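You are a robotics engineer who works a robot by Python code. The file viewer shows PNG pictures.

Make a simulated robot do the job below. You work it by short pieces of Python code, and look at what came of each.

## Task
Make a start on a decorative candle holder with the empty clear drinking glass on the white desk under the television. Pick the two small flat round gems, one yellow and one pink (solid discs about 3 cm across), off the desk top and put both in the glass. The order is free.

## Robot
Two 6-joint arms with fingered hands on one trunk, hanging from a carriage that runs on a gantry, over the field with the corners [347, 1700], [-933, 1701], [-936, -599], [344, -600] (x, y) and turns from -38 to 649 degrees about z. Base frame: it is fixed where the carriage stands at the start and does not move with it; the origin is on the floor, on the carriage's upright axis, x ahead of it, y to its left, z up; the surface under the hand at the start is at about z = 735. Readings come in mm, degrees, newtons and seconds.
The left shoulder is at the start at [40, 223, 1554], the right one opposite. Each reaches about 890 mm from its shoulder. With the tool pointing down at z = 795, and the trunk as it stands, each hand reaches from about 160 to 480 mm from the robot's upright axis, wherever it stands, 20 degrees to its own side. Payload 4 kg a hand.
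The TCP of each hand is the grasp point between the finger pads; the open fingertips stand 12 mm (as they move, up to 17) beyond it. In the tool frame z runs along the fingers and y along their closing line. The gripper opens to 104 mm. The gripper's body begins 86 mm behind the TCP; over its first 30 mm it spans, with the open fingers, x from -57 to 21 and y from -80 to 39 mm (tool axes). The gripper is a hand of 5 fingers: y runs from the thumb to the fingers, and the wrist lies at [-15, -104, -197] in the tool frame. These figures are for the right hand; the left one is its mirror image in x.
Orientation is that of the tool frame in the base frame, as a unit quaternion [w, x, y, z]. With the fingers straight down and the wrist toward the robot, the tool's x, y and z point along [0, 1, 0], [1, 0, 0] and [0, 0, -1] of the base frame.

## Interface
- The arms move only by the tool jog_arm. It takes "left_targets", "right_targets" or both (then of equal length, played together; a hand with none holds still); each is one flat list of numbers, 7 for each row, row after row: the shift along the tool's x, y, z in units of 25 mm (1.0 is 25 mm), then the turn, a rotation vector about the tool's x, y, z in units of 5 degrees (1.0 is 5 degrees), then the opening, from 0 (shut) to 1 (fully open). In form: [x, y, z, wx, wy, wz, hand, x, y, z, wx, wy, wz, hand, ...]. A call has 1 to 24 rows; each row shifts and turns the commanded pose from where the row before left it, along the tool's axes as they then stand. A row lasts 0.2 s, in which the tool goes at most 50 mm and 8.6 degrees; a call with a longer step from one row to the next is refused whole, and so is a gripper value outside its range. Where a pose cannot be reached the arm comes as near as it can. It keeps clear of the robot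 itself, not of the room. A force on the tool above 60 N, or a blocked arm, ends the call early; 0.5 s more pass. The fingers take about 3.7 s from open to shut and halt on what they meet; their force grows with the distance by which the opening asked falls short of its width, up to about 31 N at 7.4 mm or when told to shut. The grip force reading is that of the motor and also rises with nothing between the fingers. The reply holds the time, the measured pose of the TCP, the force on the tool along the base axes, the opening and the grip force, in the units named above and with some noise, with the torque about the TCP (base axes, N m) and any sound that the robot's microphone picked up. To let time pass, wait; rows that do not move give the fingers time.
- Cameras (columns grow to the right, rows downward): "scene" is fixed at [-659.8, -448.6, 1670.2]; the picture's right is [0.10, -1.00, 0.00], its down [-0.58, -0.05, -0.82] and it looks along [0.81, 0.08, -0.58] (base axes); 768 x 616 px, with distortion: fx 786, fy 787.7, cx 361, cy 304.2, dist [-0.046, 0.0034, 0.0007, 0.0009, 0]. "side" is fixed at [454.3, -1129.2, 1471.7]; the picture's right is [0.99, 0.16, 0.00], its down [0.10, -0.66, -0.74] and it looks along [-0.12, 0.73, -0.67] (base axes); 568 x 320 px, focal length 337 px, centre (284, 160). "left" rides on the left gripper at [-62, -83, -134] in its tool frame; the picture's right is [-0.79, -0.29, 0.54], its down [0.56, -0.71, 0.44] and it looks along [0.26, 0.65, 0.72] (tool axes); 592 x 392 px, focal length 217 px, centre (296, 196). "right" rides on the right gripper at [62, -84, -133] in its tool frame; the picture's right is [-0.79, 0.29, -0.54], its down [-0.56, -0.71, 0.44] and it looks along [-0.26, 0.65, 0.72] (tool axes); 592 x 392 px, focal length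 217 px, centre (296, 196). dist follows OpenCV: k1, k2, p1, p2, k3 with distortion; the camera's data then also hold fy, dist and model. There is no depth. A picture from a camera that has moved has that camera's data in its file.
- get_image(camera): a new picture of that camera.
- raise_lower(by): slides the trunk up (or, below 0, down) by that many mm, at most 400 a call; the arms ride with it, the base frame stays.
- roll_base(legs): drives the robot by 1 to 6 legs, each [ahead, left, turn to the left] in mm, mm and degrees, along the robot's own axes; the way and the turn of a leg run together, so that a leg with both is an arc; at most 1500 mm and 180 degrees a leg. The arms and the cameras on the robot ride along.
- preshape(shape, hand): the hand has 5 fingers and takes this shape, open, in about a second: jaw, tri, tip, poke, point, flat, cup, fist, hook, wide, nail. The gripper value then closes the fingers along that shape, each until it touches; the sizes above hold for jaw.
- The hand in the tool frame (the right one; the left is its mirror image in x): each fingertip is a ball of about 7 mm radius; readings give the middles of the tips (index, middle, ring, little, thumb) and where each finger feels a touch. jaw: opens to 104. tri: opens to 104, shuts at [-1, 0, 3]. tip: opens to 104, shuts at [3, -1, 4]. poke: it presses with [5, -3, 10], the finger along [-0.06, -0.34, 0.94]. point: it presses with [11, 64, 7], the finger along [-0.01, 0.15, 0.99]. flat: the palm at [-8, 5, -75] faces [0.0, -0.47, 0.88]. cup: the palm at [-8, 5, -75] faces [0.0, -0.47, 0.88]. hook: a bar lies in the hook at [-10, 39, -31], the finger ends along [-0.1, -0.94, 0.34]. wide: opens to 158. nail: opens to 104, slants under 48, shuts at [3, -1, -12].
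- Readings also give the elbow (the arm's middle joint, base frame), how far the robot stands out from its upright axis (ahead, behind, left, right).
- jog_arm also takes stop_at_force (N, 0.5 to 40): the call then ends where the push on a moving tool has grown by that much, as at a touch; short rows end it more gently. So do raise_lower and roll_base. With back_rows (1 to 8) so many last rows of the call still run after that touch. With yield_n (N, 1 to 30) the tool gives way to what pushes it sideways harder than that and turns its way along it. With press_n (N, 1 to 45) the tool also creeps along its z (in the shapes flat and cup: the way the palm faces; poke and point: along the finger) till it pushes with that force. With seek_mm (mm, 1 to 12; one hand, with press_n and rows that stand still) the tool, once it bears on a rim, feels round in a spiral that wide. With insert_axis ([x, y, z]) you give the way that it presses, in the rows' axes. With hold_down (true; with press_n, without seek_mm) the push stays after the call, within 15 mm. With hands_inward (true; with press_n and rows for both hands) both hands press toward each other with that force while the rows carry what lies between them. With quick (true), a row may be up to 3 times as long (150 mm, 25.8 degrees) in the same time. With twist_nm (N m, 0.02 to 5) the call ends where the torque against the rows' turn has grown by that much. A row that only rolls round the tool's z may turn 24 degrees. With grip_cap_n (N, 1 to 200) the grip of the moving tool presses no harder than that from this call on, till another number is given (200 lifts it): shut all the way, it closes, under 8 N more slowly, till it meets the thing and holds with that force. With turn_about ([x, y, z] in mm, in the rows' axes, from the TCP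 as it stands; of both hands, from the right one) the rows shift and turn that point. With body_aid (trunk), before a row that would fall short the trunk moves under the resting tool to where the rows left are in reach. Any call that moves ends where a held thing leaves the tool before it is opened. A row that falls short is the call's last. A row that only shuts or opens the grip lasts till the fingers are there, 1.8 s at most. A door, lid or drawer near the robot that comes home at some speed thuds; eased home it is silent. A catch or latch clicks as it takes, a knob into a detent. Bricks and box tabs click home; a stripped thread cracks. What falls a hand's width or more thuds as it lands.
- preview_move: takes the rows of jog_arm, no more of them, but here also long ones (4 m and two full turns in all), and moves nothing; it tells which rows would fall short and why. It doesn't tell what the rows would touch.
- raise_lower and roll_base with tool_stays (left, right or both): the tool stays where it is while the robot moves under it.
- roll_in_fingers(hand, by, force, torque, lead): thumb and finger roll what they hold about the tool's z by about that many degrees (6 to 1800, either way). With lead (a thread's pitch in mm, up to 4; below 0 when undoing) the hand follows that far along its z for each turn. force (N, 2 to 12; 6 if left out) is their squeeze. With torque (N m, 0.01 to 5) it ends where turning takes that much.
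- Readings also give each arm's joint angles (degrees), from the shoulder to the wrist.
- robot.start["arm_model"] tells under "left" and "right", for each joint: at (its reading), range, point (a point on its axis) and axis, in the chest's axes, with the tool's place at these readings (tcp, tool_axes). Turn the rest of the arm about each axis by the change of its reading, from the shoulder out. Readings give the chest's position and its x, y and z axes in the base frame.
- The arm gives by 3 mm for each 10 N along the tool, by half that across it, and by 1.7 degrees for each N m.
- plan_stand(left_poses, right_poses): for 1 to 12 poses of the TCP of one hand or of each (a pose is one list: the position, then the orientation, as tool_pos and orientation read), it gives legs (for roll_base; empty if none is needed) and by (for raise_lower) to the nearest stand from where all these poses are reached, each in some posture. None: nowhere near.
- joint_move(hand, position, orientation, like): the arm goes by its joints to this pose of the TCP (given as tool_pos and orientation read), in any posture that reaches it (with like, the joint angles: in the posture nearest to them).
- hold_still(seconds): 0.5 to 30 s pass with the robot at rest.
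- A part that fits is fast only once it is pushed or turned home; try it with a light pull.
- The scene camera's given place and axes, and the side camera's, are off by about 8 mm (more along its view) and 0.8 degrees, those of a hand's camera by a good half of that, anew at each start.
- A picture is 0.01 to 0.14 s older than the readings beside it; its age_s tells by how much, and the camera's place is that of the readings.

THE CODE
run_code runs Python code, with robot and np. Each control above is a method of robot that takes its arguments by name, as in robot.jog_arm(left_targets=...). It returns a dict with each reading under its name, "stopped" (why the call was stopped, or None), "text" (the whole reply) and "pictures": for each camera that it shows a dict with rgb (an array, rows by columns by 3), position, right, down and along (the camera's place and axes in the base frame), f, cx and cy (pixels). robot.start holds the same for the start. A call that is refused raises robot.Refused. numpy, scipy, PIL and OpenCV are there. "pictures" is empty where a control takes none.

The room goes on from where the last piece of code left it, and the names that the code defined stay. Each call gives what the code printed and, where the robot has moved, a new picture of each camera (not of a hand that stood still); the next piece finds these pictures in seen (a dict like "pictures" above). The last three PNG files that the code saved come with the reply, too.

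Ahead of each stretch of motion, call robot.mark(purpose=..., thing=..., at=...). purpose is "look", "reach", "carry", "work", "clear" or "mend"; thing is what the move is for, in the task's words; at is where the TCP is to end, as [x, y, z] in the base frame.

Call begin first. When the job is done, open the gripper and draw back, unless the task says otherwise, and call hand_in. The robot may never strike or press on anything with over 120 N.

Request:
begin()

```text
The code runs in /workdir/runs/start0.
time_s: 0.0
left_tool_pos: [623.4, -4.6, 998.5]
left_orientation: [0.0, 0.707, 0.707, 0.0]
left_ft_force: [-0.7, 0.6, 0.5]
left_ft_torque: [-0.01, -0.01, -0.05]
left_gripper_width: 103.6
left_grip_force: 0.1
left_shape: jaw
left_fingertips: [[-10.8, 58.2, 2.7], [9.8, 59.1, 4.7], [31.2, 59.0, -0.2], [55.1, 54.4, -18.0], [0.2, -59.4, 2.4]]
left_joint angles: [31.0, -15.4, 0.0, 48.3, 157.8, 44.3, -165.3]
left_elbow: [238.4, 133.1, 1285.4]
right_tool_pos: [319.2, -403.8, 1042.5]
right_orientation: [0.001, 0.707, 0.707, 0.0]
right_ft_force: [0.2, 0.3, -0.2]
right_ft_torque: [0.0, 0.02, 0.0]
right_gripper_width: 103.8
right_grip_force: 0.1
right_shape: jaw
right_fingertips: [[11.1, 57.8, 3.9], [-9.9, 58.8, 3.3], [-30.5, 58.9, 0.4], [-55.0, 55.0, -18.3], [-0.3, -58.5, 1.5]]
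right_joint angles: [-35.6, 37.8, 0.0, 117.9, 15.7, -42.9, 24.9]
right_elbow: [-91.5, -434.2, 1315.1]
trunk travel left (down, up): [-727.0, 73.0]
robot x, y, heading: [-3.9, -0.0, 0.1]
stands out: [699.0, 165.0, 291.0, 510.0]
chest position: [-0.1, -0.2, 1554.6]
chest axes: [[1.0, 0.0, 0.0], [0.0, 1.0, 0.0], [0.0, 0.0, 1.0]]
at 0 s; pictures: scene, right, left, side
```

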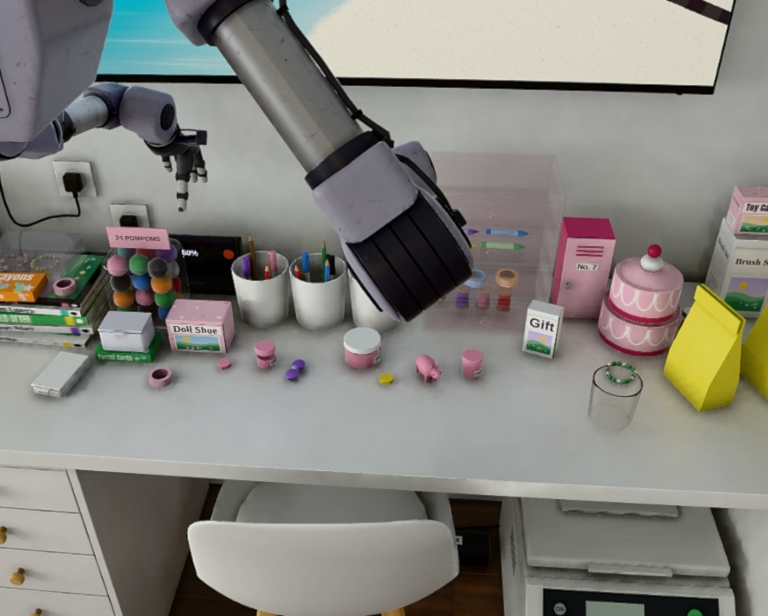

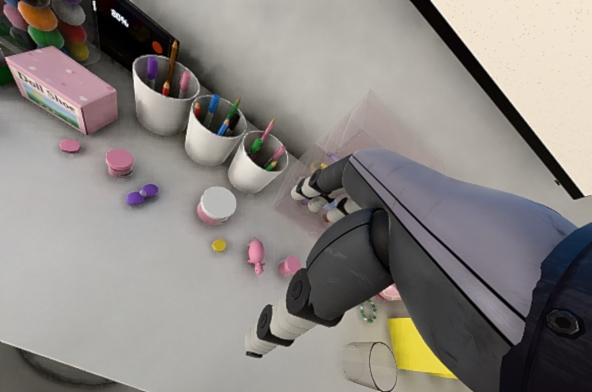

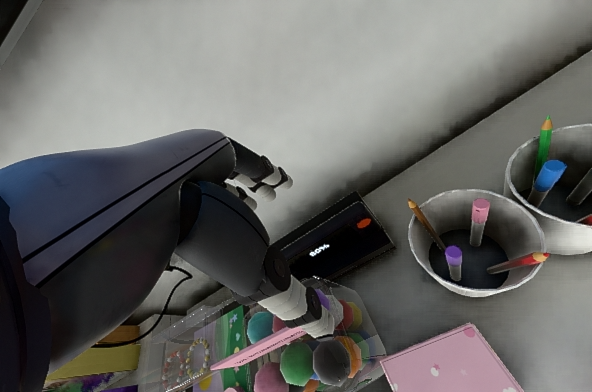

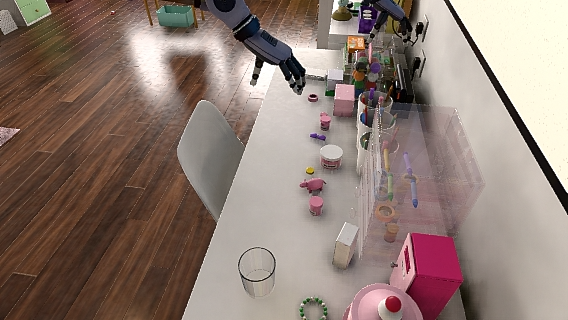

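```python
import cv2, numpy as np
from PIL import Image
S=robot.start
print(S.keys())
P=S['pictures']
for k,v in P.items():
    print(k,{a:(b if a!='rgb' else b.shape) for a,b in v.items()})
def crop(p,box,s,name):
    im=Image.fromarray(p['rgb']).crop(box); im=im.resize((im.width*s,im.height*s),Image.BICUBIC); im.save(name)
crop(P['scene'],(130,310,430,420),5,'a.png')
crop(P['right'],(40,110,330,300),5,'b.png')
crop(P['side'],(220,70,380,320),5,'c.png')
print(S['arm_model'])
```

```text
dict_keys(['stopped', 'text', 'time_s', 'left_tool_pos', 'left_orientation', 'left_ft_force', 'left_ft_torque', 'left_gripper_width', 'left_grip_force', 'left_shape', 'left_fingertips', 'left_joint angles', 'left_elbow', 'right_tool_pos', 'right_orientation', 'right_ft_force', 'right_ft_torque', 'right_gripper_width', 'right_grip_force', 'right_shape', 'right_fingertips', 'right_joint angles', 'right_elbow', 'trunk travel left (down, up)', 'robot x, y, heading', 'stands out', 'chest position', 'chest axes', 'pictures', 'arm_model'])
scene {'position': array([-659.8, -448.6, 1670.2]), 'right': array([ 0.095 , -0.9955,  0.    ]), 'down': array([-0.5752, -0.0549, -0.8161]), 'along': array([ 0.8125,  0.0775, -0.5778]), 'f': 786.0, 'cx': 361.0, 'cy': 304.2, 'fy': 787.7, 'dist': array([-0.046 ,  0.0034,  0.0007,  0.0009,  0.    ]), 'model': 'radial', 'age_s': 0.135, 'rgb': (616, 768, 3)}
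right {'position': array([ 235.6, -341.1, 1177.9]), 'right': array([ 0.2869, -0.79  ,  0.5419]), 'down': array([-0.7052, -0.557 , -0.4388]), 'along': array([ 0.6485, -0.2563, -0.7169]), 'f': 217.2, 'cx': 296.0, 'cy': 196.0, 'age_s': 0.132, 'rgb': (392, 592, 3)}
left {'position': array([ 539.7,  -64.9, 1133.9]), 'right': array([-0.2884, -0.7886, -0.5431]), 'down': array([-0.7057,  0.5584, -0.436 ]), 'along': array([ 0.6472,  0.2575, -0.7176]), 'f': 217.2, 'cx': 296.0, 'cy': 196.0, 'age_s': 0.112, 'rgb': (392, 592, 3)}
side {'position': array([  454.3, -1129.2,  1471.7]), 'right': array([0.9878, 0.1557, 0.    ]), 'down': array([ 0.1046, -0.6636, -0.7408]), 'along': array([-0.1153,  0.7317, -0.6718]), 'f': 336.9, 'cx': 284.0, 'cy': 160.0, 'age_s': 0.138, 'rgb': (320, 568, 3)}
{'left': {'at': [31.05, -15.36, 0.0, 48.3, 157.81, 44.32, -165.34], 'range': [[-66.0, 170.0], [-23.0, 147.0], [0.0, 0.0], [2.0, 144.0], [-164.0, 164.0], [-115.0, 115.0], [-172.0, 172.0]], 'point': [[40.0, 152.4, 0.0], [40.0, 223.0, 0.0], [91.3, 195.6, -85.3], [237.1, 131.8, -268.7], [327.0, 108.4, -314.0], [518.2, 10.9, -358.1], [551.3, 10.9, -402.0]], 'axis': [[0.0, -1.0, 0.0], [0.8568, 0.0, 0.5157], [0.0, 0.0, 0.0], [-0.1366, -0.9643, 0.227], [-0.9705, 0.1762, 0.1646], [0.2015, 0.9676, 0.1523], [-0.6019, -0.0004, 0.7986]], 'slides': [False, False, False, False, False, False, False], 'tcp': [622.7, -4.1, -555.3], 'tool_axes': [[-0.0007, 1.0, -0.0001], [1.0, 0.0007, 0.0001], [0.0001, -0.0001, -1.0]]}, 'right': {'at': [-35.55, 37.84, 0.0, 117.88, 15.68, -42.89, 24.92], 'range': [[-66.0, 170.0], [-23.0, 147.0], [0.0, 0.0], [2.0, 144.0], [-164.0, 164.0], [-115.0, 115.0], [-172.0, 172.0]], 'point': [[40.0, -152.3, 0.0], [40.0, -223.0, 0.0], [-7.4, -286.3, -66.3], [-93.4, -434.1, -238.7], [-1.9, -422.2, -285.2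], [215.3, -418.7, -314.2], [248.4, -418.7, -358.1]], 'axis': [[0.0, -1.0, 0.0], [-0.8136, 0.0, 0.5814], [0.0, 0.0, 0.0], [0.3567, -0.7897, 0.4991], [0.9339, 0.2869, -0.2136], [0.3365, -0.9069, 0.2535], [0.6019, 0.0001, -0.7986]], 'slides': [False, False, False, False, False, False, False], 'tcp': [319.8, -403.6, -511.4], 'tool_axes': [[0.0, 1.0, 0.0001], [1.0, 0.0, 0.0001], [0.0001, 0.0001, -1.0]]}}
at 0 s; pictures: a.png, b.png, c.png
```

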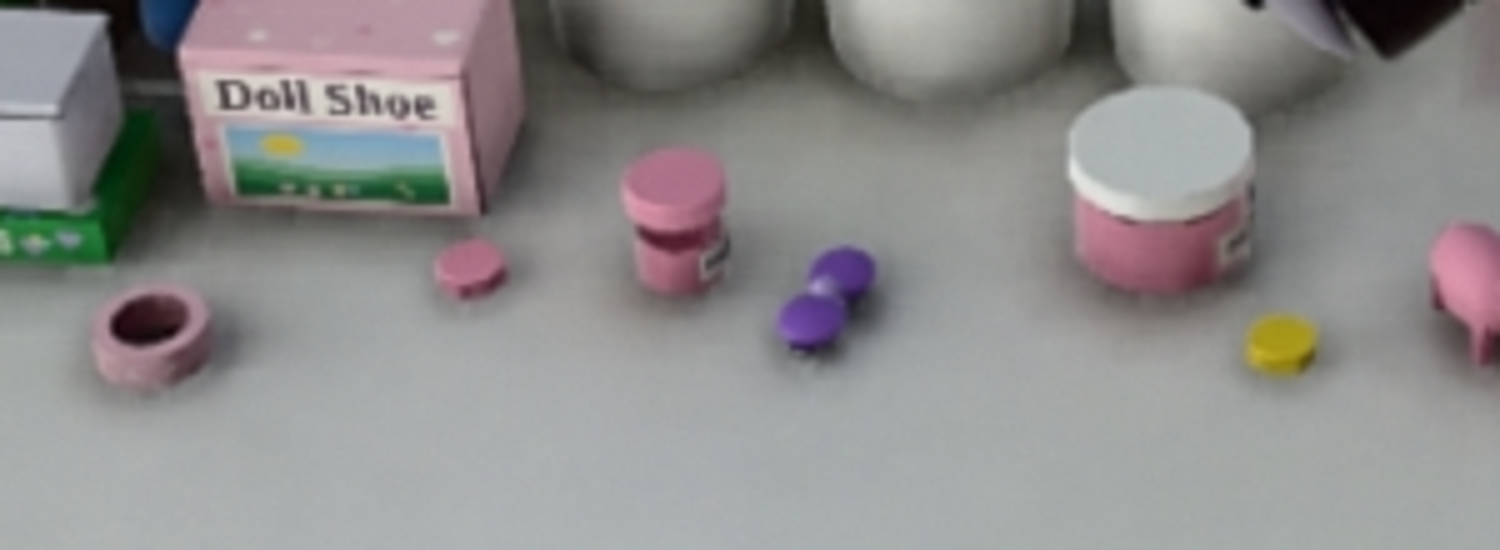

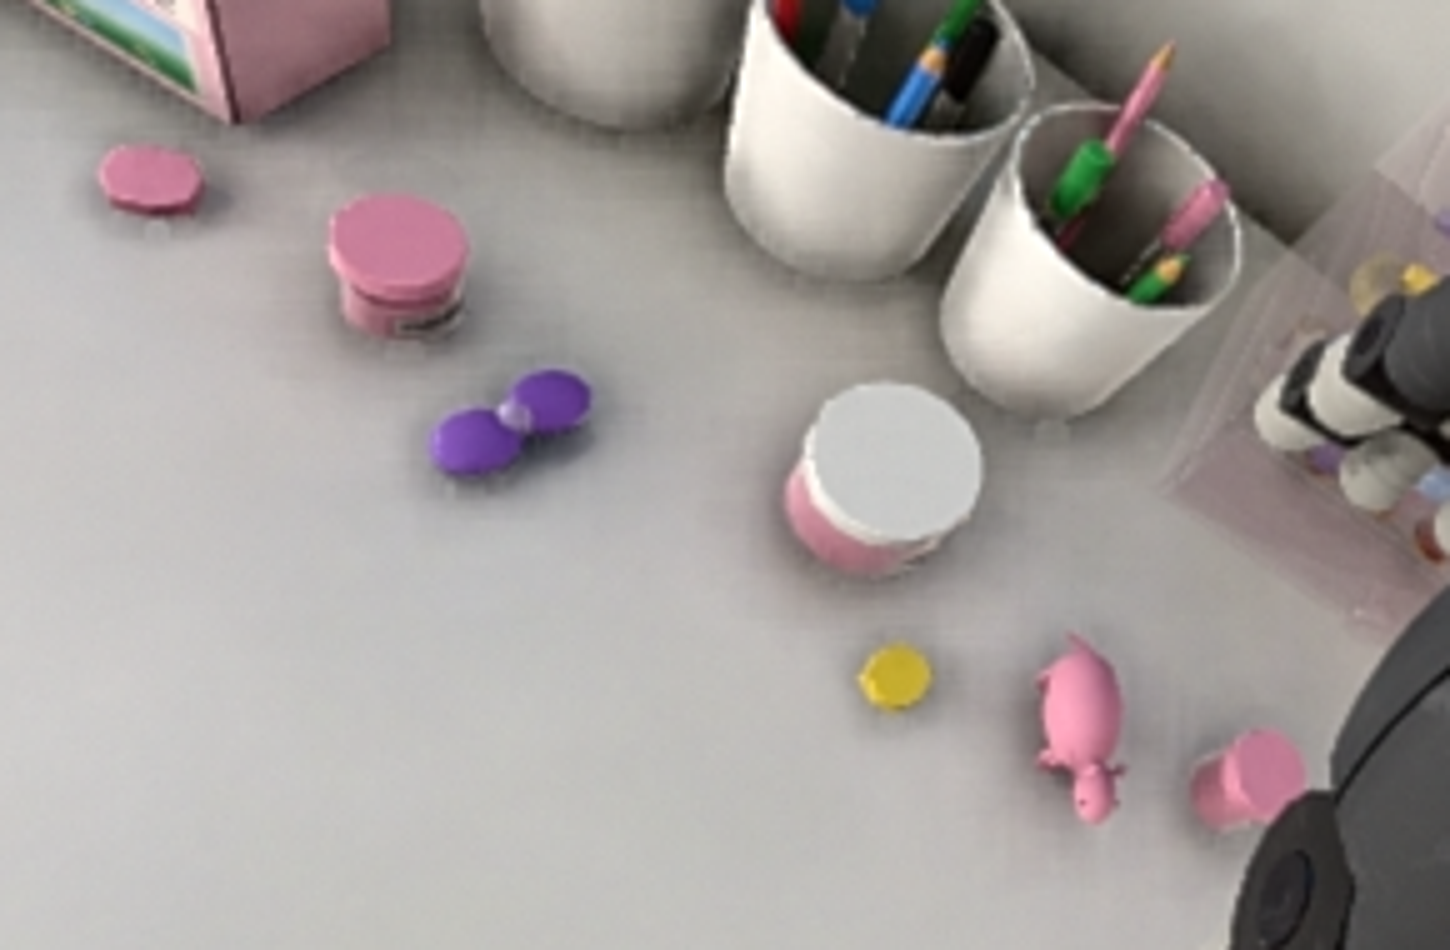

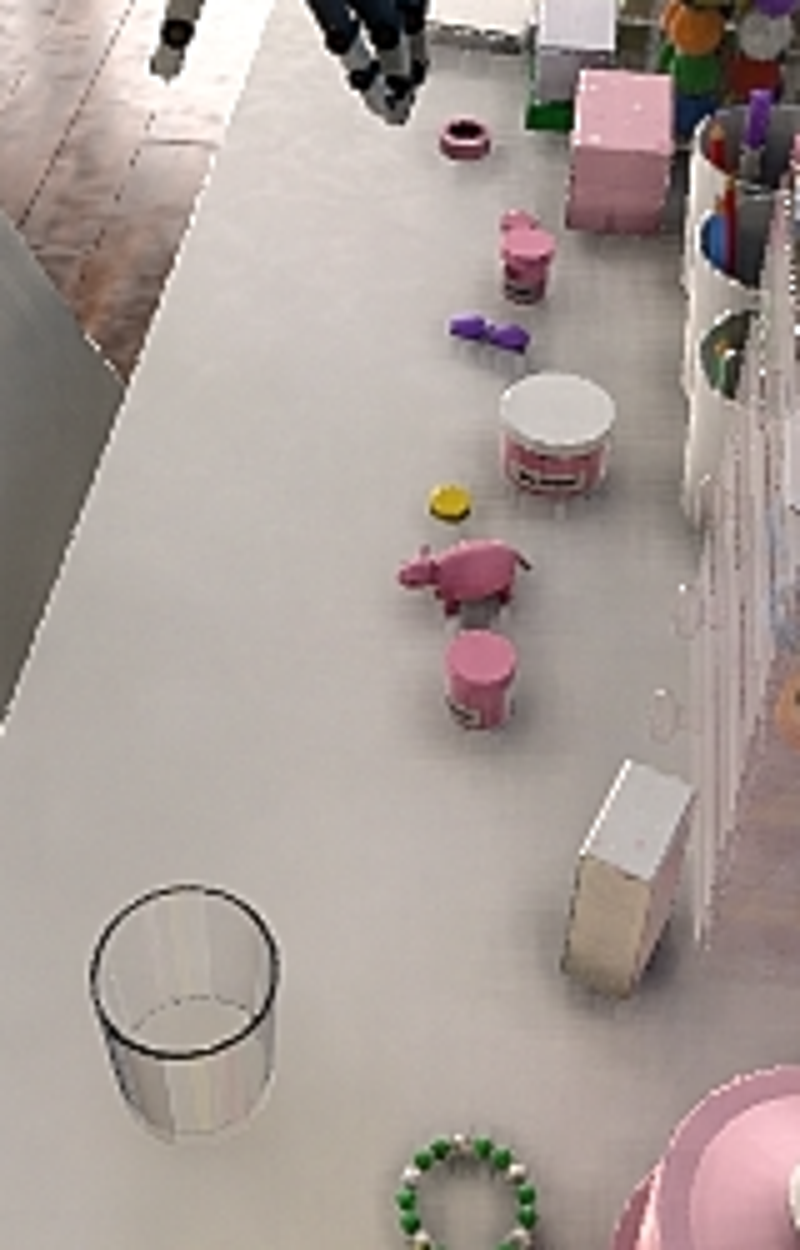

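```python
def ray(p,u,v):
    fy=p.get('fy',p['f'])
    if 'dist' in p:
        K=np.array([[p['f'],0,p['cx']],[0,fy,p['cy']],[0,0,1]])
        x,y=cv2.undistortPoints(np.array([[[u,v]]],float),K,np.array(p['dist']))[0,0]
    else: x,y=(u-p['cx'])/p['f'],(v-p['cy'])/fy
    d=p['along']+x*p['right']+y*p['down']
    return np.array(p['position']),d/np.linalg.norm(d)
def proj(p,X):
    d=np.array(X,float)-p['position']; c=np.array([d@p['right'],d@p['down'],d@p['along']])
    K=np.array([[p['f'],0,p['cx']],[0,p.get('fy',p['f']),p['cy']],[0,0,1]])
    return cv2.projectPoints(c[None],np.zeros(3),np.zeros(3),K,np.array(p.get('dist',np.zeros(5)),float))[0][0,0]
def onz(p,u,v,z):
    o,d=ray(p,u,v); return o+d*(z-o[2])/d[2]
def tri(obs):
    A=np.zeros((3,3));b=np.zeros(3)
    for p,u,v in obs:
        o,d=ray(p,u,v);M=np.eye(3)-np.outer(d,d);A+=M;b+=M@o
    X=np.linalg.solve(A,b)
    return X,[np.round(proj(p,X)-(u,v),1) for p,u,v in obs]
np.set_printoptions(precision=1,suppress=True)
sc,ri,si=P['scene'],P['right'],P['side']
A=lambda x,y:(sc,130+x/5-.5,310+y/5-.5)
B=lambda x,y:(ri,40+x/5-.5,110+y/5-.5)
C=lambda x,y:(si,220+x/5-.5,70+y/5-.5)
pts={'yellow':[A(1282,338),B(897,675),C(450,499)],
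'pink':[A(471,262),B(151,177),C(518,220)],
'jarlid':[A(1161,145),B(893,460),C(557,408)],
'smalljar':[A(674,177),B(399,240),C(529,242)],
'bow':[A(823,287),B(514,413),C(490,331)]}
for k,o in pts.items():
    print(k,tri(o)); 
    if k in('yellow','pink'): print([onz(*a,743) for a in o])
crop(sc,(500,290,720,450),6,'a.png')
crop(ri,(310,280,470,392),7,'b.png')
crop(si,(220,230,340,320),8,'c.png')
```

```text
yellow (array([ 407.9, -385.6,  755.1]), [array([-3.2, -0.3]), array([ 3.5, -3.3]), array([-2.6,  1.4])])
[array([ 422. , -390.6,  743. ]), array([ 403.6, -384.4,  743. ]), array([ 414.7, -365.8,  743. ])]
pink (array([427.5, -88.1, 756.1]), [array([-2. , -2.6]), array([ 2.2, -3.6]), array([-2.4,  2.3])])
[array([436.1, -88.4, 743. ]), array([425.9, -83.5, 743. ]), array([435. , -52.7, 743. ])]
jarlid (array([ 466.5, -337. ,  793.1]), [array([-2.9, -0.3]), array([ 3.5, -3.6]), array([-2.8,  1.8])])
smalljar (array([ 437.7, -164.6,  791.5]), [array([-1.9, -1.8]), array([ 2.6, -4.2]), array([-2.6,  2.2])])
bow (array([ 419.1, -220.4,  758. ]), [array([-2., -1.]), array([ 2.9, -3. ]), array([-2.2,  1.4])])
at 0 s; pictures: a.png, b.png, c.png
```

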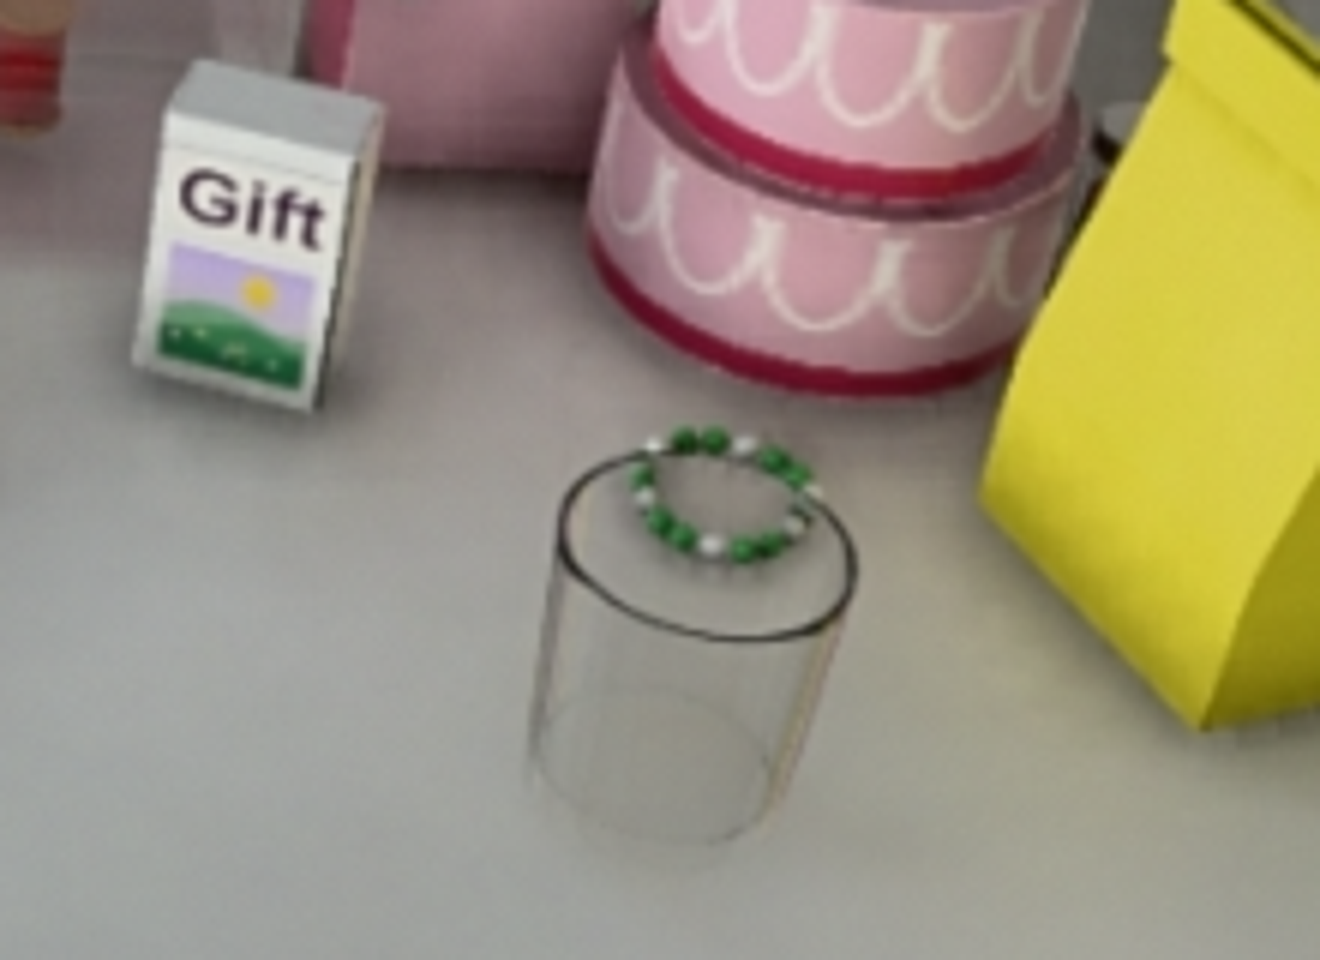

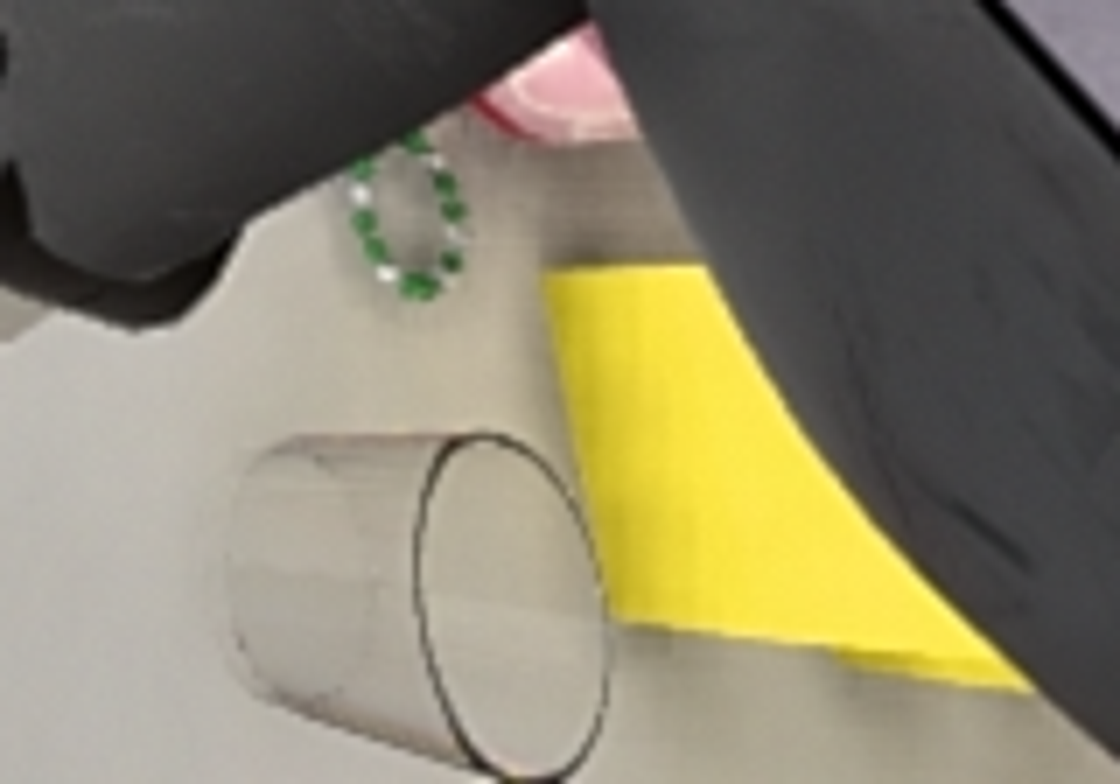

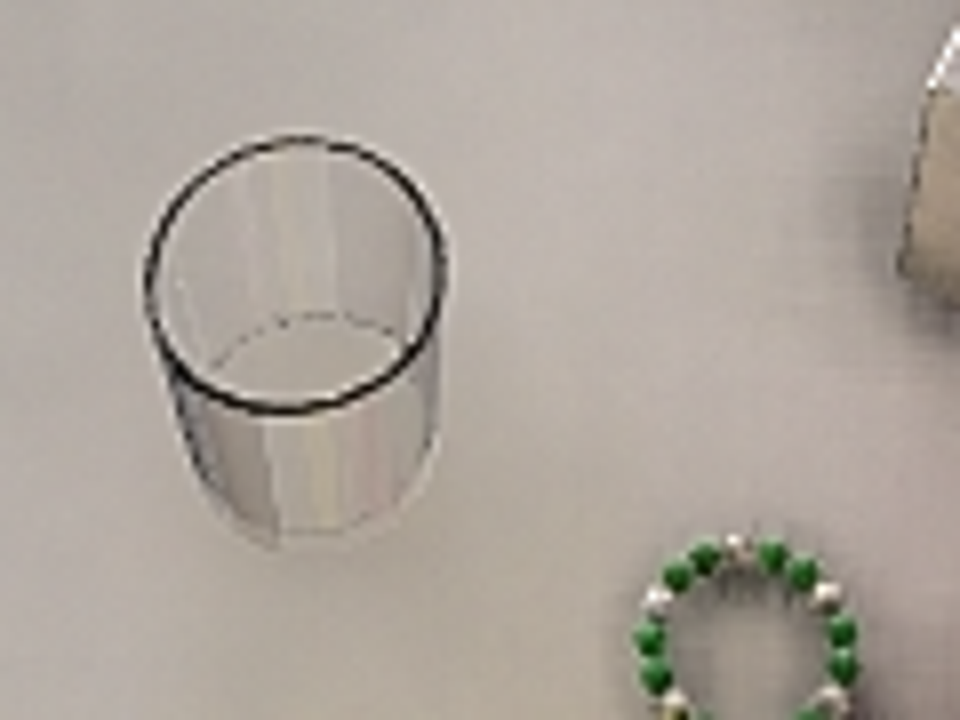

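```python
from scipy.spatial.transform import Rotation as Rot
def Rq(q): return Rot.from_quat([q[1],q[2],q[3],q[0]]).as_matrix()
def qR(R):
    q=Rot.from_matrix(R).as_quat(); return [q[3],q[0],q[1],q[2]]
def tips(r,h):
    return np.array(r[h+'_tool_pos'])+np.array(r[h+'_fingertips'])@Rq(r[h+'_orientation']).T
from PIL import ImageDraw
def cropm(p,box,s,name,marks=[]):
    im=Image.fromarray(p['rgb']).crop(box); im=im.resize((im.width*s,im.height*s),Image.BICUBIC)
    d=ImageDraw.Draw(im)
    for X in marks:
        u,v=proj(p,X); x=(u+.5-box[0])*s;y=(v+.5-box[1])*s
        d.ellipse([x-3,y-3,x+3,y+3],outline='red')
    im.save(name)
cropm(sc,(140,120,240,230),8,'a.png',tips(S,'left'))
cropm(si,(235,10,440,110),7,'b.png',list(tips(S,'right'))+list(tips(S,'left')))
cropm(ri,(220,150,400,380),5,'c.png',tips(S,'right'))
```

```text
at 0 s; pictures: a.png, b.png, c.png
```

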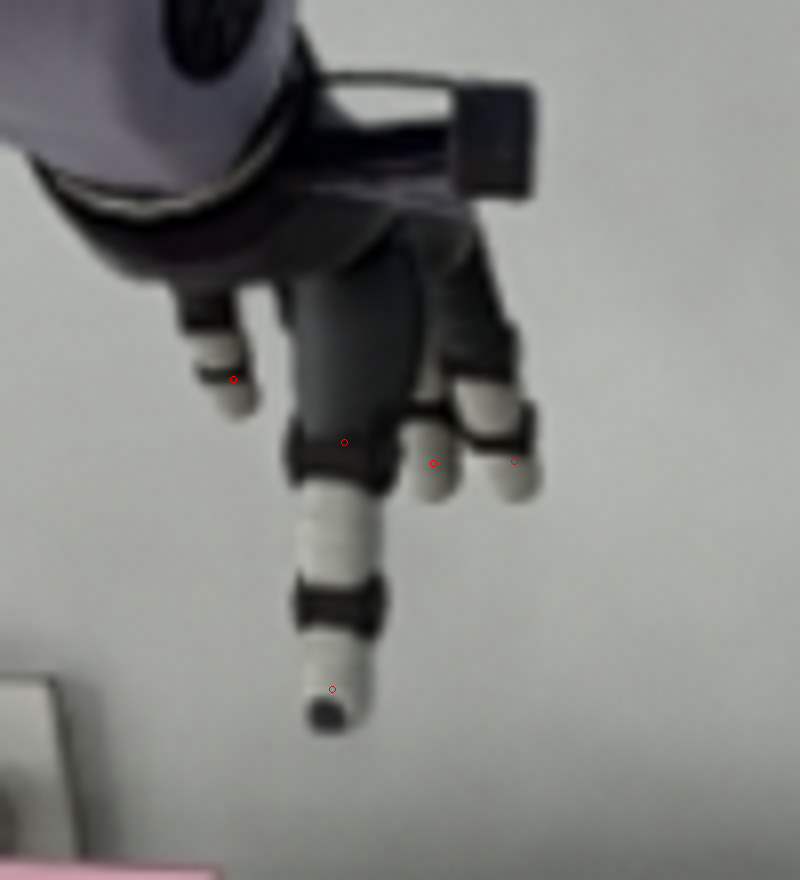

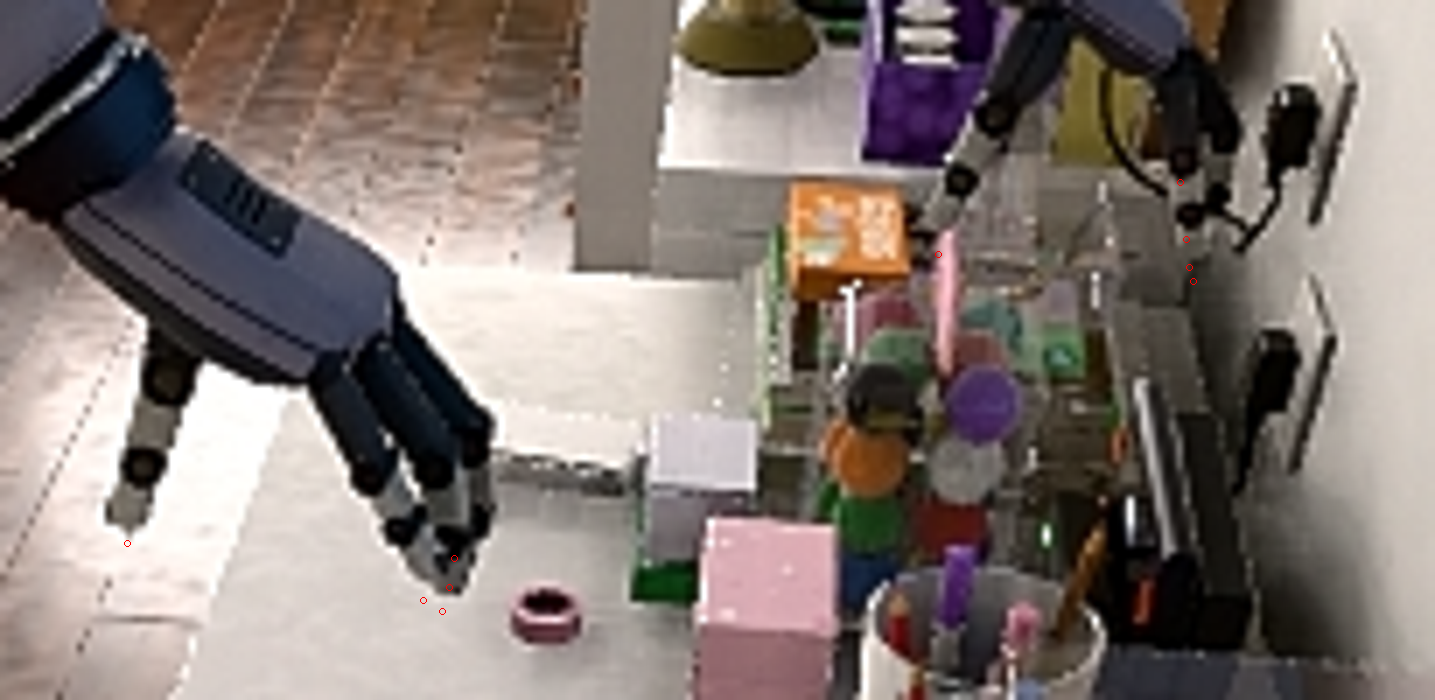

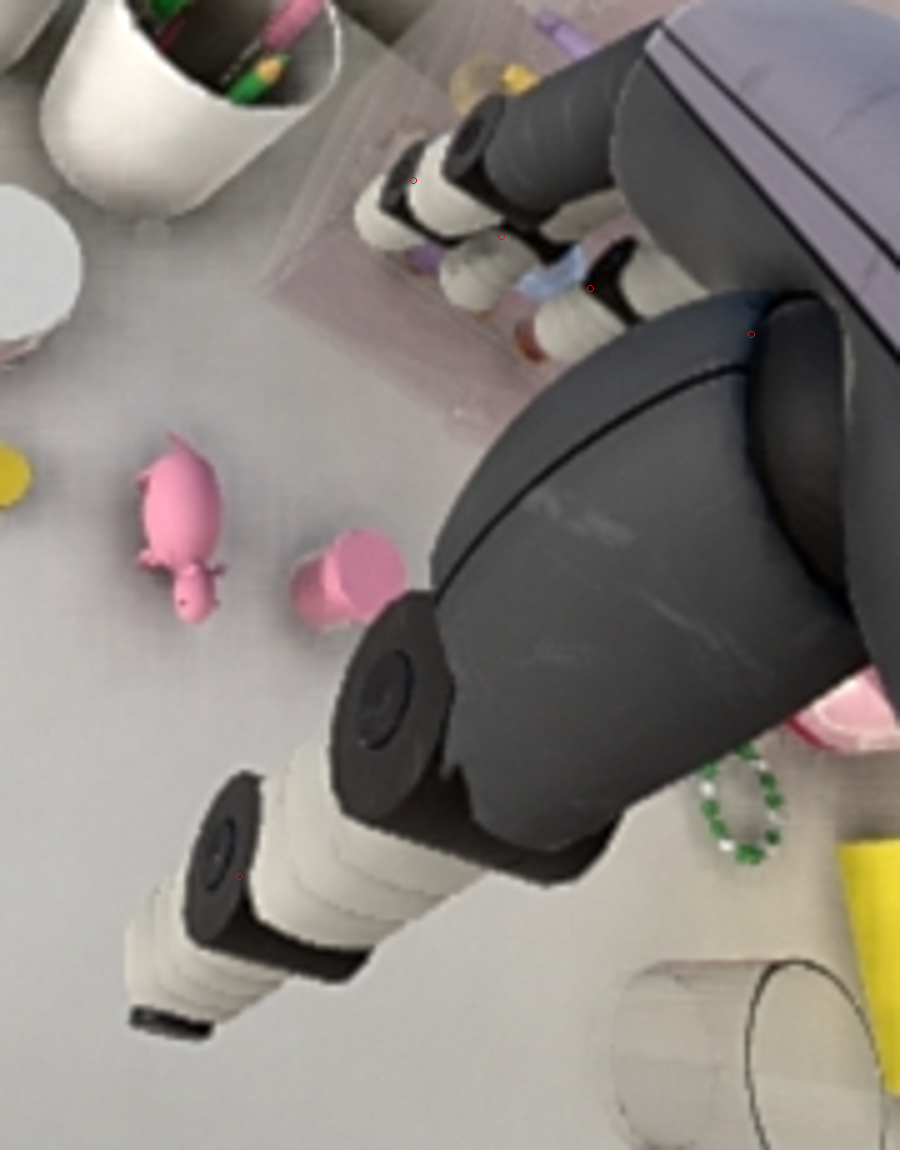

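```python
from scipy.optimize import least_squares
def px(box,s): return lambda x,y:(box[0]+x/s-.5,box[1]+y/s-.5)
def adj(p,e):
    M=np.array([p['right'],p['down'],p['along']]).T
    q=dict(p); q['position']=p['position']+M@e[:3]
    M2=M@Rot.from_rotvec(np.radians(e[3:])).as_matrix()
    q['right'],q['down'],q['along']=M2.T
    return q
cams=['scene','side','right']
known=[] # (cam,pic,X,u,v,sig)
tl,tr=tips(S,'left'),tips(S,'right')
f=px((140,120),8)
for i,xy in [(4,(337,703)),(0,(516,477)),(1,(434,478)),(3,(237,397))]: known.append(('scene',sc,tl[i],*f(*xy),1.0))
f=px((235,10),7)
known+= [('side',si,tr[4],*f(126,513),0.8),('side',si,tr[2],*f(445,578),1.2),('side',si,tl[4],*f(930,222),1.5)]
f=px((220,150),5)
for i,xy,s in [(0,(392,214),1.5),(1,(477,276),1.5),(2,(570,328),1.5),(4,(188,962),3)]: known.append(('right',ri,tr[i],*f(*xy),s))
name={id(sc):'scene',id(si):'side',id(ri):'right'}
feat={k:[(name[id(p)],p,u,v,0.5) for p,u,v in o] for k,o in pts.items()}
def add(k,o,s=0.7): feat[k]=[(name[id(p)],p,u,v,s) for p,u,v in o]
A2=lambda x,y:(sc,*px((500,290),6)(x,y)); B2=lambda x,y:(ri,*px((310,280),7)(x,y)); C2=lambda x,y:(si,*px((220,230),8)(x,y))
add('boxcorner',[A(482,214),B(235,124),C(567,229)])
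add('bracelet',[A2(727,495),B2(408,213),C2(745,648)],1.0)
add('bagcorner',[A2(980,502),B2(543,270)])
add('giftcorner',[A2(314,410),C(563,970)])
add('gifttop',[A2(355,160),C(581,850)])
add('jar2',[(sc,472.5,355.5),B(1268,768),C(481,655)],1.2)
rim=[A2(560,532),A2(600,465),A2(857,570),A2(750,639),A2(640,615),A2(830,620),A2(830,512),A2(580,575),
B2(482,434),B2(417,565),B2(435,470),B2(445,715),B2(608,650),B2(570,500),B2(585,750),
C2(305,139),C2(148,285),C2(285,411),C2(442,265),C2(195,180),C2(400,175),C2(190,375),C2(400,362)]
bot=[A2(540,748),A2(640,688),A2(770,780),A2(690,842),A2(590,818),C2(320,315),C2(230,352),C2(400,338),C2(310,533)]
def run_ba():
    keys=list(feat)
    x0=np.r_[np.zeros(18),[310,-750,835,37,740,32],np.concatenate([tri([(p,u,v) for _,p,u,v,_ in feat[k]])[0] for k in keys])]
    def res(x):
        E={c:x[6*i:6*i+6] for i,c in enumerate(cams)};r=[]
        for c in cams:
            k=0.6 if c=='right' else 1
            r+=list(E[c]/(k*np.array([6,6,12,.6,.6,.6])))
        for c,p,X,u,v,s in known: r+=list((proj(adj(p,E[c]),X)-(u,v))/s)
        g=x[18:24]
        for L,z,rad,s in((rim,g[2],g[3],1),(bot,g[4],g[5],2)):
            for p,u,v in L:
                X=onz(adj(p,E[name[id(p)]]),u,v,z); r.append((np.linalg.norm(X[:2]-g[:2])-rad)/s)
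        for j,k in enumerate(keys):
            X=x[24+3*j:27+3*j]
            for c,p,u,v,s in feat[k]: r+=list((proj(adj(p,E[c]),X)-(u,v))/s)
        zs=[x[26+3*keys.index(k)] for k in('boxcorner','bagcorner','giftcorner')]
        r+=[(z-np.mean(zs))/1.5 for z in zs]+[(np.mean(zs)-ZD[0])/ZD[1]]
        return np.array(r)
    o=least_squares(res,x0,loss='soft_l1');x=o.x
    E={c:x[6*i:6*i+6] for i,c in enumerate(cams)}
    print('cost',o.cost,len(o.fun));print(E);print('glass',x[18:24])
    W={k:x[24+3*j:27+3*j] for j,k in enumerate(keys)};print(W)
    return E,W,x[18:24]
ZD=(735,4)
E,W,G=run_ba()
scA,siA,riA=adj(sc,E['scene']),adj(si,E['side']),adj(ri,E['right'])
for n,a,b in [('yel',A(1247,340),A(1318,338)),('pink',A(435,264),A(507,262)),('jar',A(1069,150),A(1254,150)),('sj',A(622,180),A(726,178))]:
    z={'yel':743,'pink':743,'jar':W['jarlid'][2],'sj':W['smalljar'][2]}[n]
    print(n,np.linalg.norm(onz(scA,*a[1:],z)-onz(scA,*b[1:],z)))
print('pig nose',tri([(riA,*B(1095,820)[1:]),(siA,*C(400,577)[1:])]),'tail',tri([(riA,*B(1072,636)[1:]),(siA,*C(529,567)[1:])]),'body',tri([(riA,*B(1082,705)[1:]),(siA,*C(475,568)[1:])]))
print('box',onz(scA,*A(207,207)[1:],735),tri([(scA,*A(467,68)[1:]),(siA,*C(573,150)[1:])]))
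print('desk edge',onz(scA,100,458,735),onz(scA,700,492,735))
print('bag top',tri([(scA,742,321),(riA,460,378)]))
```

```text
cost 12.761301755553816 136
{'scene': array([-0.5,  5.3, -4.3,  0.1, -0.1,  1. ]), 'side': array([-1.8,  2.2,  4.3, -0.5,  0. ,  0.5]), 'right': array([ 4.3, -7.3,  2.3,  0.1,  0.2, -0.1])}
glass [ 334.9 -767.7  826.7   39.1  745.5   32.2]
{'yellow': array([ 414.2, -385.5,  743.4]), 'pink': array([436.3, -82.2, 743.2]), 'jarlid': array([ 473.5, -336.6,  782.7]), 'smalljar': array([ 446. , -160.7,  779.6]), 'bow': array([ 427.3, -216.9,  745.9]), 'boxcorner': array([473.3, -76.6, 735.7]), 'bracelet': array([ 461.7, -810.9,  738.9]), 'bagcorner': array([ 470.1, -889.1,  735.1]), 'giftcorner': array([ 498.4, -691.1,  735.8]), 'gifttop': array([ 496.8, -690.6,  833.9]), 'jar2': array([ 444.2, -538.5,  778.4])}
yel 25.628643521564324
pink 26.82746550914803
jar 68.00245830447498
sj 38.19594665075693
pig nose (array([ 393.5, -478.1,  769. ]), [array([ 0. , -0.2]), array([-0.1,  0.1])]) tail (array([ 465.6, -441.3,  749.5]), [array([ 0. , -0.1]), array([-0.1,  0.1])]) body (array([ 435.2, -456.1,  759.9]), [array([-0. ,  0.1]), array([ 0.1, -0. ])])
box [471.6  30.4 735. ] (array([471.3, -80.2, 806.5]), [array([0.1, 0.1]), array([ 0.1, -0.1])])
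desk edge [188.9  68.1 735. ] [ 186.2 -883.5  735. ]
bag top (array([ 380.3, -953.1,  894.4]), [array([-6.2, 13.5]), array([11.6, -3.4])])
at 0 s; pictures: none, as the robot has not moved
```

```python
AM=S['arm_model']
def fk(h,q):
    m=AM[h];R=np.eye(3);t=np.zeros(3);pp=[]
    for i in range(7):
        p=np.array(m['point'][i]);pp.append(R@p+t)
        if i==2: continue
        Ri=Rot.from_rotvec(np.array(m['axis'][i])*np.radians(q[i]-m['at'][i])).as_matrix()
        t=R@(p-Ri@p)+t;R=R@Ri
    return R@np.array(m['tcp'])+t,R@np.array(m['tool_axes']).T,pp
R0=np.array([[0,1,0],[1,0,0],[0,0,-1.]]).T
def Ryaw(a): return Rot.from_euler('z',a,degrees=True).as_matrix()@R0
def ik(h,pos,R,chest,q0=None):
    m=AM[h];idx=[0,1,3,4,5,6];q0=np.array(m['at'] if q0 is None else q0,float)
    rg=np.array(m['range'])[idx]
    def res(x):
        q=np.zeros(7);q[idx]=x;p,Rr,_=fk(h,q)
        return np.r_[p+chest-pos,200*Rot.from_matrix(Rr@R.T).as_rotvec()]
    o=least_squares(res,np.clip(q0[idx],rg[:,0]+.1,rg[:,1]-.1),bounds=(rg[:,0],rg[:,1]));q=np.zeros(7);q[idx]=o.x
    return q,round(np.linalg.norm(o.fun),1),fk(h,q)[2][3]+chest
for dz in(-180,-220,-260):
    ch=np.array([0,0,1554.6+dz]);print('dz',dz,'left',ik('left',np.array(S['left_tool_pos']),R0,ch))
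    for n,p,ys in[('y',[414,-386,735],(0,-20,-40)),('p',[436,-82,735],(0,-30,-45,-60,60,90)),('g',[335,-768,805],(-20,-40,-60))]:
        for y in ys: print(n,y,*ik('right',np.array(p),Ryaw(y),ch))
print('chair',tri([(scA,192,527),(siA,203,101)]),tri([(scA,452,527),(siA,178,150)]))
print(robot.plan_stand(right_poses=[[414,-386,735]+qR(Ryaw(-20)),[436,-82,735]+qR(Ryaw(-45)),[335,-768,805]+qR(Ryaw(-45))]))
```

```text
dz -180 left (array([  31.1,  -21.3,    0. ,   79.2,  156.4,   75.1, -172. ]), np.float64(15.0), array([ 231.5,   98. , 1115.6]))
y 0 [ -8.3  16.3   0.   82.8  18.7 -37.8  -3.3] 0.0 [  22.5 -319.3 1043.3]
y -20 [ -8.2  11.1   0.   80.4  -6.1 -38.1  28.6] 0.0 [  22. -289. 1036.]
y -40 [ -6.1   7.    0.   76.6 -24.7 -44.7  56.2] 0.0 [  33.7 -264.8 1031.7]
p 0 [ -4.3 -23.    0.   72.4 -31.5 -32.9  11.8] 4.2 [  46.4  -88.5 1056.5]
p -30 [ -1.7 -23.    0.   59.6 -68.  -37.   71.4] 18.8 [  60.7  -88.5 1057.1]
p -45 [  2.2 -23.    0.   53.1 -72.6 -45.6  89.3] 27.8 [  82.3  -88.5 1059.2]
p -60 [  8.5 -23.    0.   44.7 -70.5 -56.1 103.1] 35.8 [ 116.9  -88.5 1065.8]
p 60 [  4.9 -12.3   0.   76.2  21.9 -63.8 -67.7] 0.0 [  99.1 -150.  1042.2]
p 90 [ 15.   -9.8   0.   64.2  28.  -79.1 -92.9] 0.0 [ 157.1 -164.2 1055. ]
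g -20 [ 19.2  51.3   0.   21.7  87.5 -36.9 -55. ] 1.9 [ 139.4 -491.5 1181.3]
g -40 [  1.6  48.7   0.   45.5  51.5 -26.9   8. ] 0.0 [  76.4 -481.6 1148.5]
g -60 [  1.7  45.1   0.   46.8  22.3 -32.4  48.6] 0.0 [  77.5 -466.6 1132.6]
dz -220 left (array([  33.9,  -22. ,    0. ,   82.1,  156.3,   81.1, -172. ]), np.float64(19.6), array([ 243. ,   94.1, 1086.6]))
y 0 [-10.9  18.5   0.   92.   17.9 -44.    0.9] 0.0 [   8.2 -332.2 1008.4]
y -20 [-10.4  12.6   0.   90.1  -4.2 -45.6  28.1] 0.0 [   8.9 -298.1  998.8]
y -40 [ -8.1   7.7   0.   86.7 -21.2 -52.2  52.1] 0.0 [  21.9 -269.2  992.7]
p 0 [ -5.3 -23.    0.   83.2 -20.2 -41.9   0.4] 21.0 [  40.9  -88.5 1016.4]
p -30 [ -3.3 -23.    0.   69.4 -55.4 -38.4  57.1] 43.9 [  52.   -88.5 1016.6]
p -45 [  0.3 -23.    0.   63.5 -62.3 -46.6  76.2] 52.5 [  72.   -88.5 1018. ]
p -60 [  7.  -23.    0.   56.8 -60.2 -59.7  88.9] 59.2 [ 108.6  -88.5 1023.9]
p 60 [  3.2 -13.8   0.   85.4  19.2 -70.8 -65. ] 0.0 [  88.7 -140.7 1002.7]
p 90 [ 12.6 -11.    0.   74.9  26.3 -86.5 -89.1] 0.0 [ 143.3 -157.4 1011.5]
g -20 [ -1.9  57.5   0.   49.   83.8 -33.3 -28.9] 0.0 [  64.  -513.2 1148.7]
g -40 [ -8.7  54.5   0.   58.5  48.2 -29.   22.5] 0.0 [  39.6 -503.3 1132.7]
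g -60 [ -6.9  50.9   0.   59.6  24.8 -38.1  56. ] 0.0 [  44.  -490.  1115.4]
dz -260 left (array([  37.3,  -22.3,    0. ,   84.2,  156.7,   86.9, -172. ]), np.float64(23.2), array([ 257.1,   92.3, 1059.7]))
y 0 [-12.8  21.2   0.  100.1  17.8 -49.8   4.8] 0.0 [  -1.4 -347.6  975.1]
y -20 [-11.9  14.4   0.   98.7  -2.4 -52.8  28.2] 0.0 [   0.7 -308.8  962.3]
y -40 [ -9.2   8.6   0.   95.5 -18.6 -59.5  49.2] 0.0 [  15.4 -274.7  953.9]
p 0 [ -5.5 -23.    0.   92.5 -13.7 -51.1  -5.5] 34.0 [ 39.5 -88.5 976.4]
p -30 [ -2.4 -23.    0.   83.1 -34.8 -51.3  36. ] 62.6 [ 57.2 -88.5 976.9]
p -45 [  1.5 -23.    0.   76.5 -44.1 -57.5  56.8] 72.3 [ 78.3 -88.5 978.7]
p -60 [  7.5 -23.    0.   68.3 -48.9 -68.6  75.1] 77.8 [111.5 -88.5 984.5]
p 60 [  2.4 -15.6   0.   93.3  16.9 -77.7 -62.9] 0.0 [  84.1 -130.5  964.7]
p 90 [ 11.5 -12.2   0.   83.7  25.  -93.4 -85.8] 0.0 [ 136.4 -150.2  971. ]
g -20 [-13.5  64.9   0.   60.8  85.1 -29.9 -16.5] 0.0 [  35.3 -534.6 1145.5]
g -40 [-18.4  62.    0.   67.8  48.2 -28.8  34.5] 0.0 [  17.7 -527.  1132. ]
g -60 [-15.   58.1   0.   69.2  28.4 -41.2  63.4] 0.0 [  22.1 -515.1 1111. ]
chair (array([   6.8, -146.6,  803.9]), [array([1.5, 2. ]), array([ 0.6, -0.8])]) (array([  32.6, -480.7,  835.1]), [array([-12.2, -13.1]), array([-5.8,  6. ])])
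{'stopped': None, 'text': 'legs: [[0.0, 0.0, 15.0]]\nby: -200.0', 'legs': [[0.0, 0.0, 15.0]], 'by': -200.0, 'pictures': {}}
at 0 s; pictures: scene, side
```

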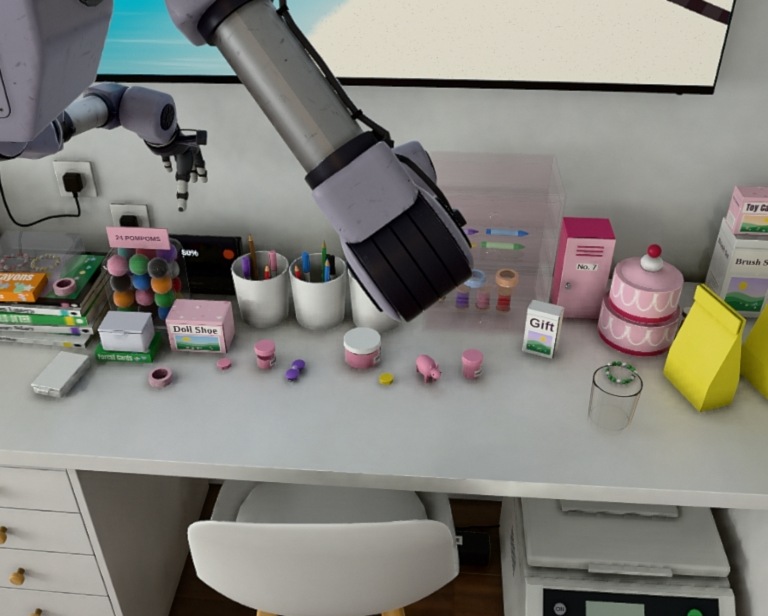

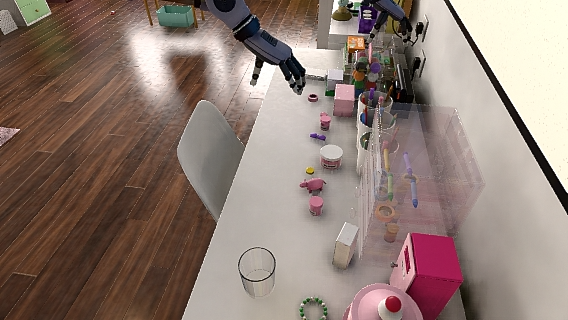

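```python
robot.mark(purpose='reach',thing='yellow gem',at=[414,-386,735])
r=robot.preshape(shape='nail',hand='right')
print(r['text'])
```

```text
time_s: 0.9
left_tool_pos: [623.4, -4.7, 998.6]
left_orientation: [0.0, 0.707, 0.707, 0.0]
left_ft_force: [-1.0, 0.4, -0.5]
left_ft_torque: [-0.04, 0.0, 0.01]
left_gripper_width: 103.6
left_grip_force: 0.1
left_shape: jaw
left_fingertips: [[-10.8, 58.2, 2.7], [9.8, 59.1, 4.7], [31.2, 59.0, -0.2], [55.1, 54.4, -18.0], [0.2, -59.4, 2.4]]
left_joint angles: [31.0, -15.4, 0.0, 48.3, 157.8, 44.3, -165.3]
left_elbow: [238.4, 133.1, 1285.4]
right_tool_pos: [319.2, -403.8, 1042.6]
right_orientation: [0.001, 0.707, 0.707, 0.0]
right_ft_force: [0.0, -0.9, 0.7]
right_ft_torque: [-0.01, -0.01, -0.03]
right_gripper_width: 99.2
right_grip_force: 0.1
right_shape: nail
right_fingertips: [[11.6, 56.5, 2.7], [-8.7, -4.6, -41.9], [-25.9, -7.1, -50.5], [-42.0, -10.5, -55.8], [-0.3, -58.5, 1.5]]
right_joint angles: [-35.6, 37.8, 0.0, 117.9, 15.6, -42.9, 25.0]
right_elbow: [-91.5, -434.2, 1315.1]
trunk travel left (down, up): [-727.0, 73.0]
robot x, y, heading: [-3.9, -0.0, 0.1]
stands out: [699.0, 165.0, 291.0, 510.0]
chest position: [-0.1, -0.2, 1554.6]
chest axes: [[1.0, 0.0, 0.0], [0.0, 1.0, 0.0], [0.0, 0.0, 1.0]]
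at 1 s; pictures: scene, right, side
```

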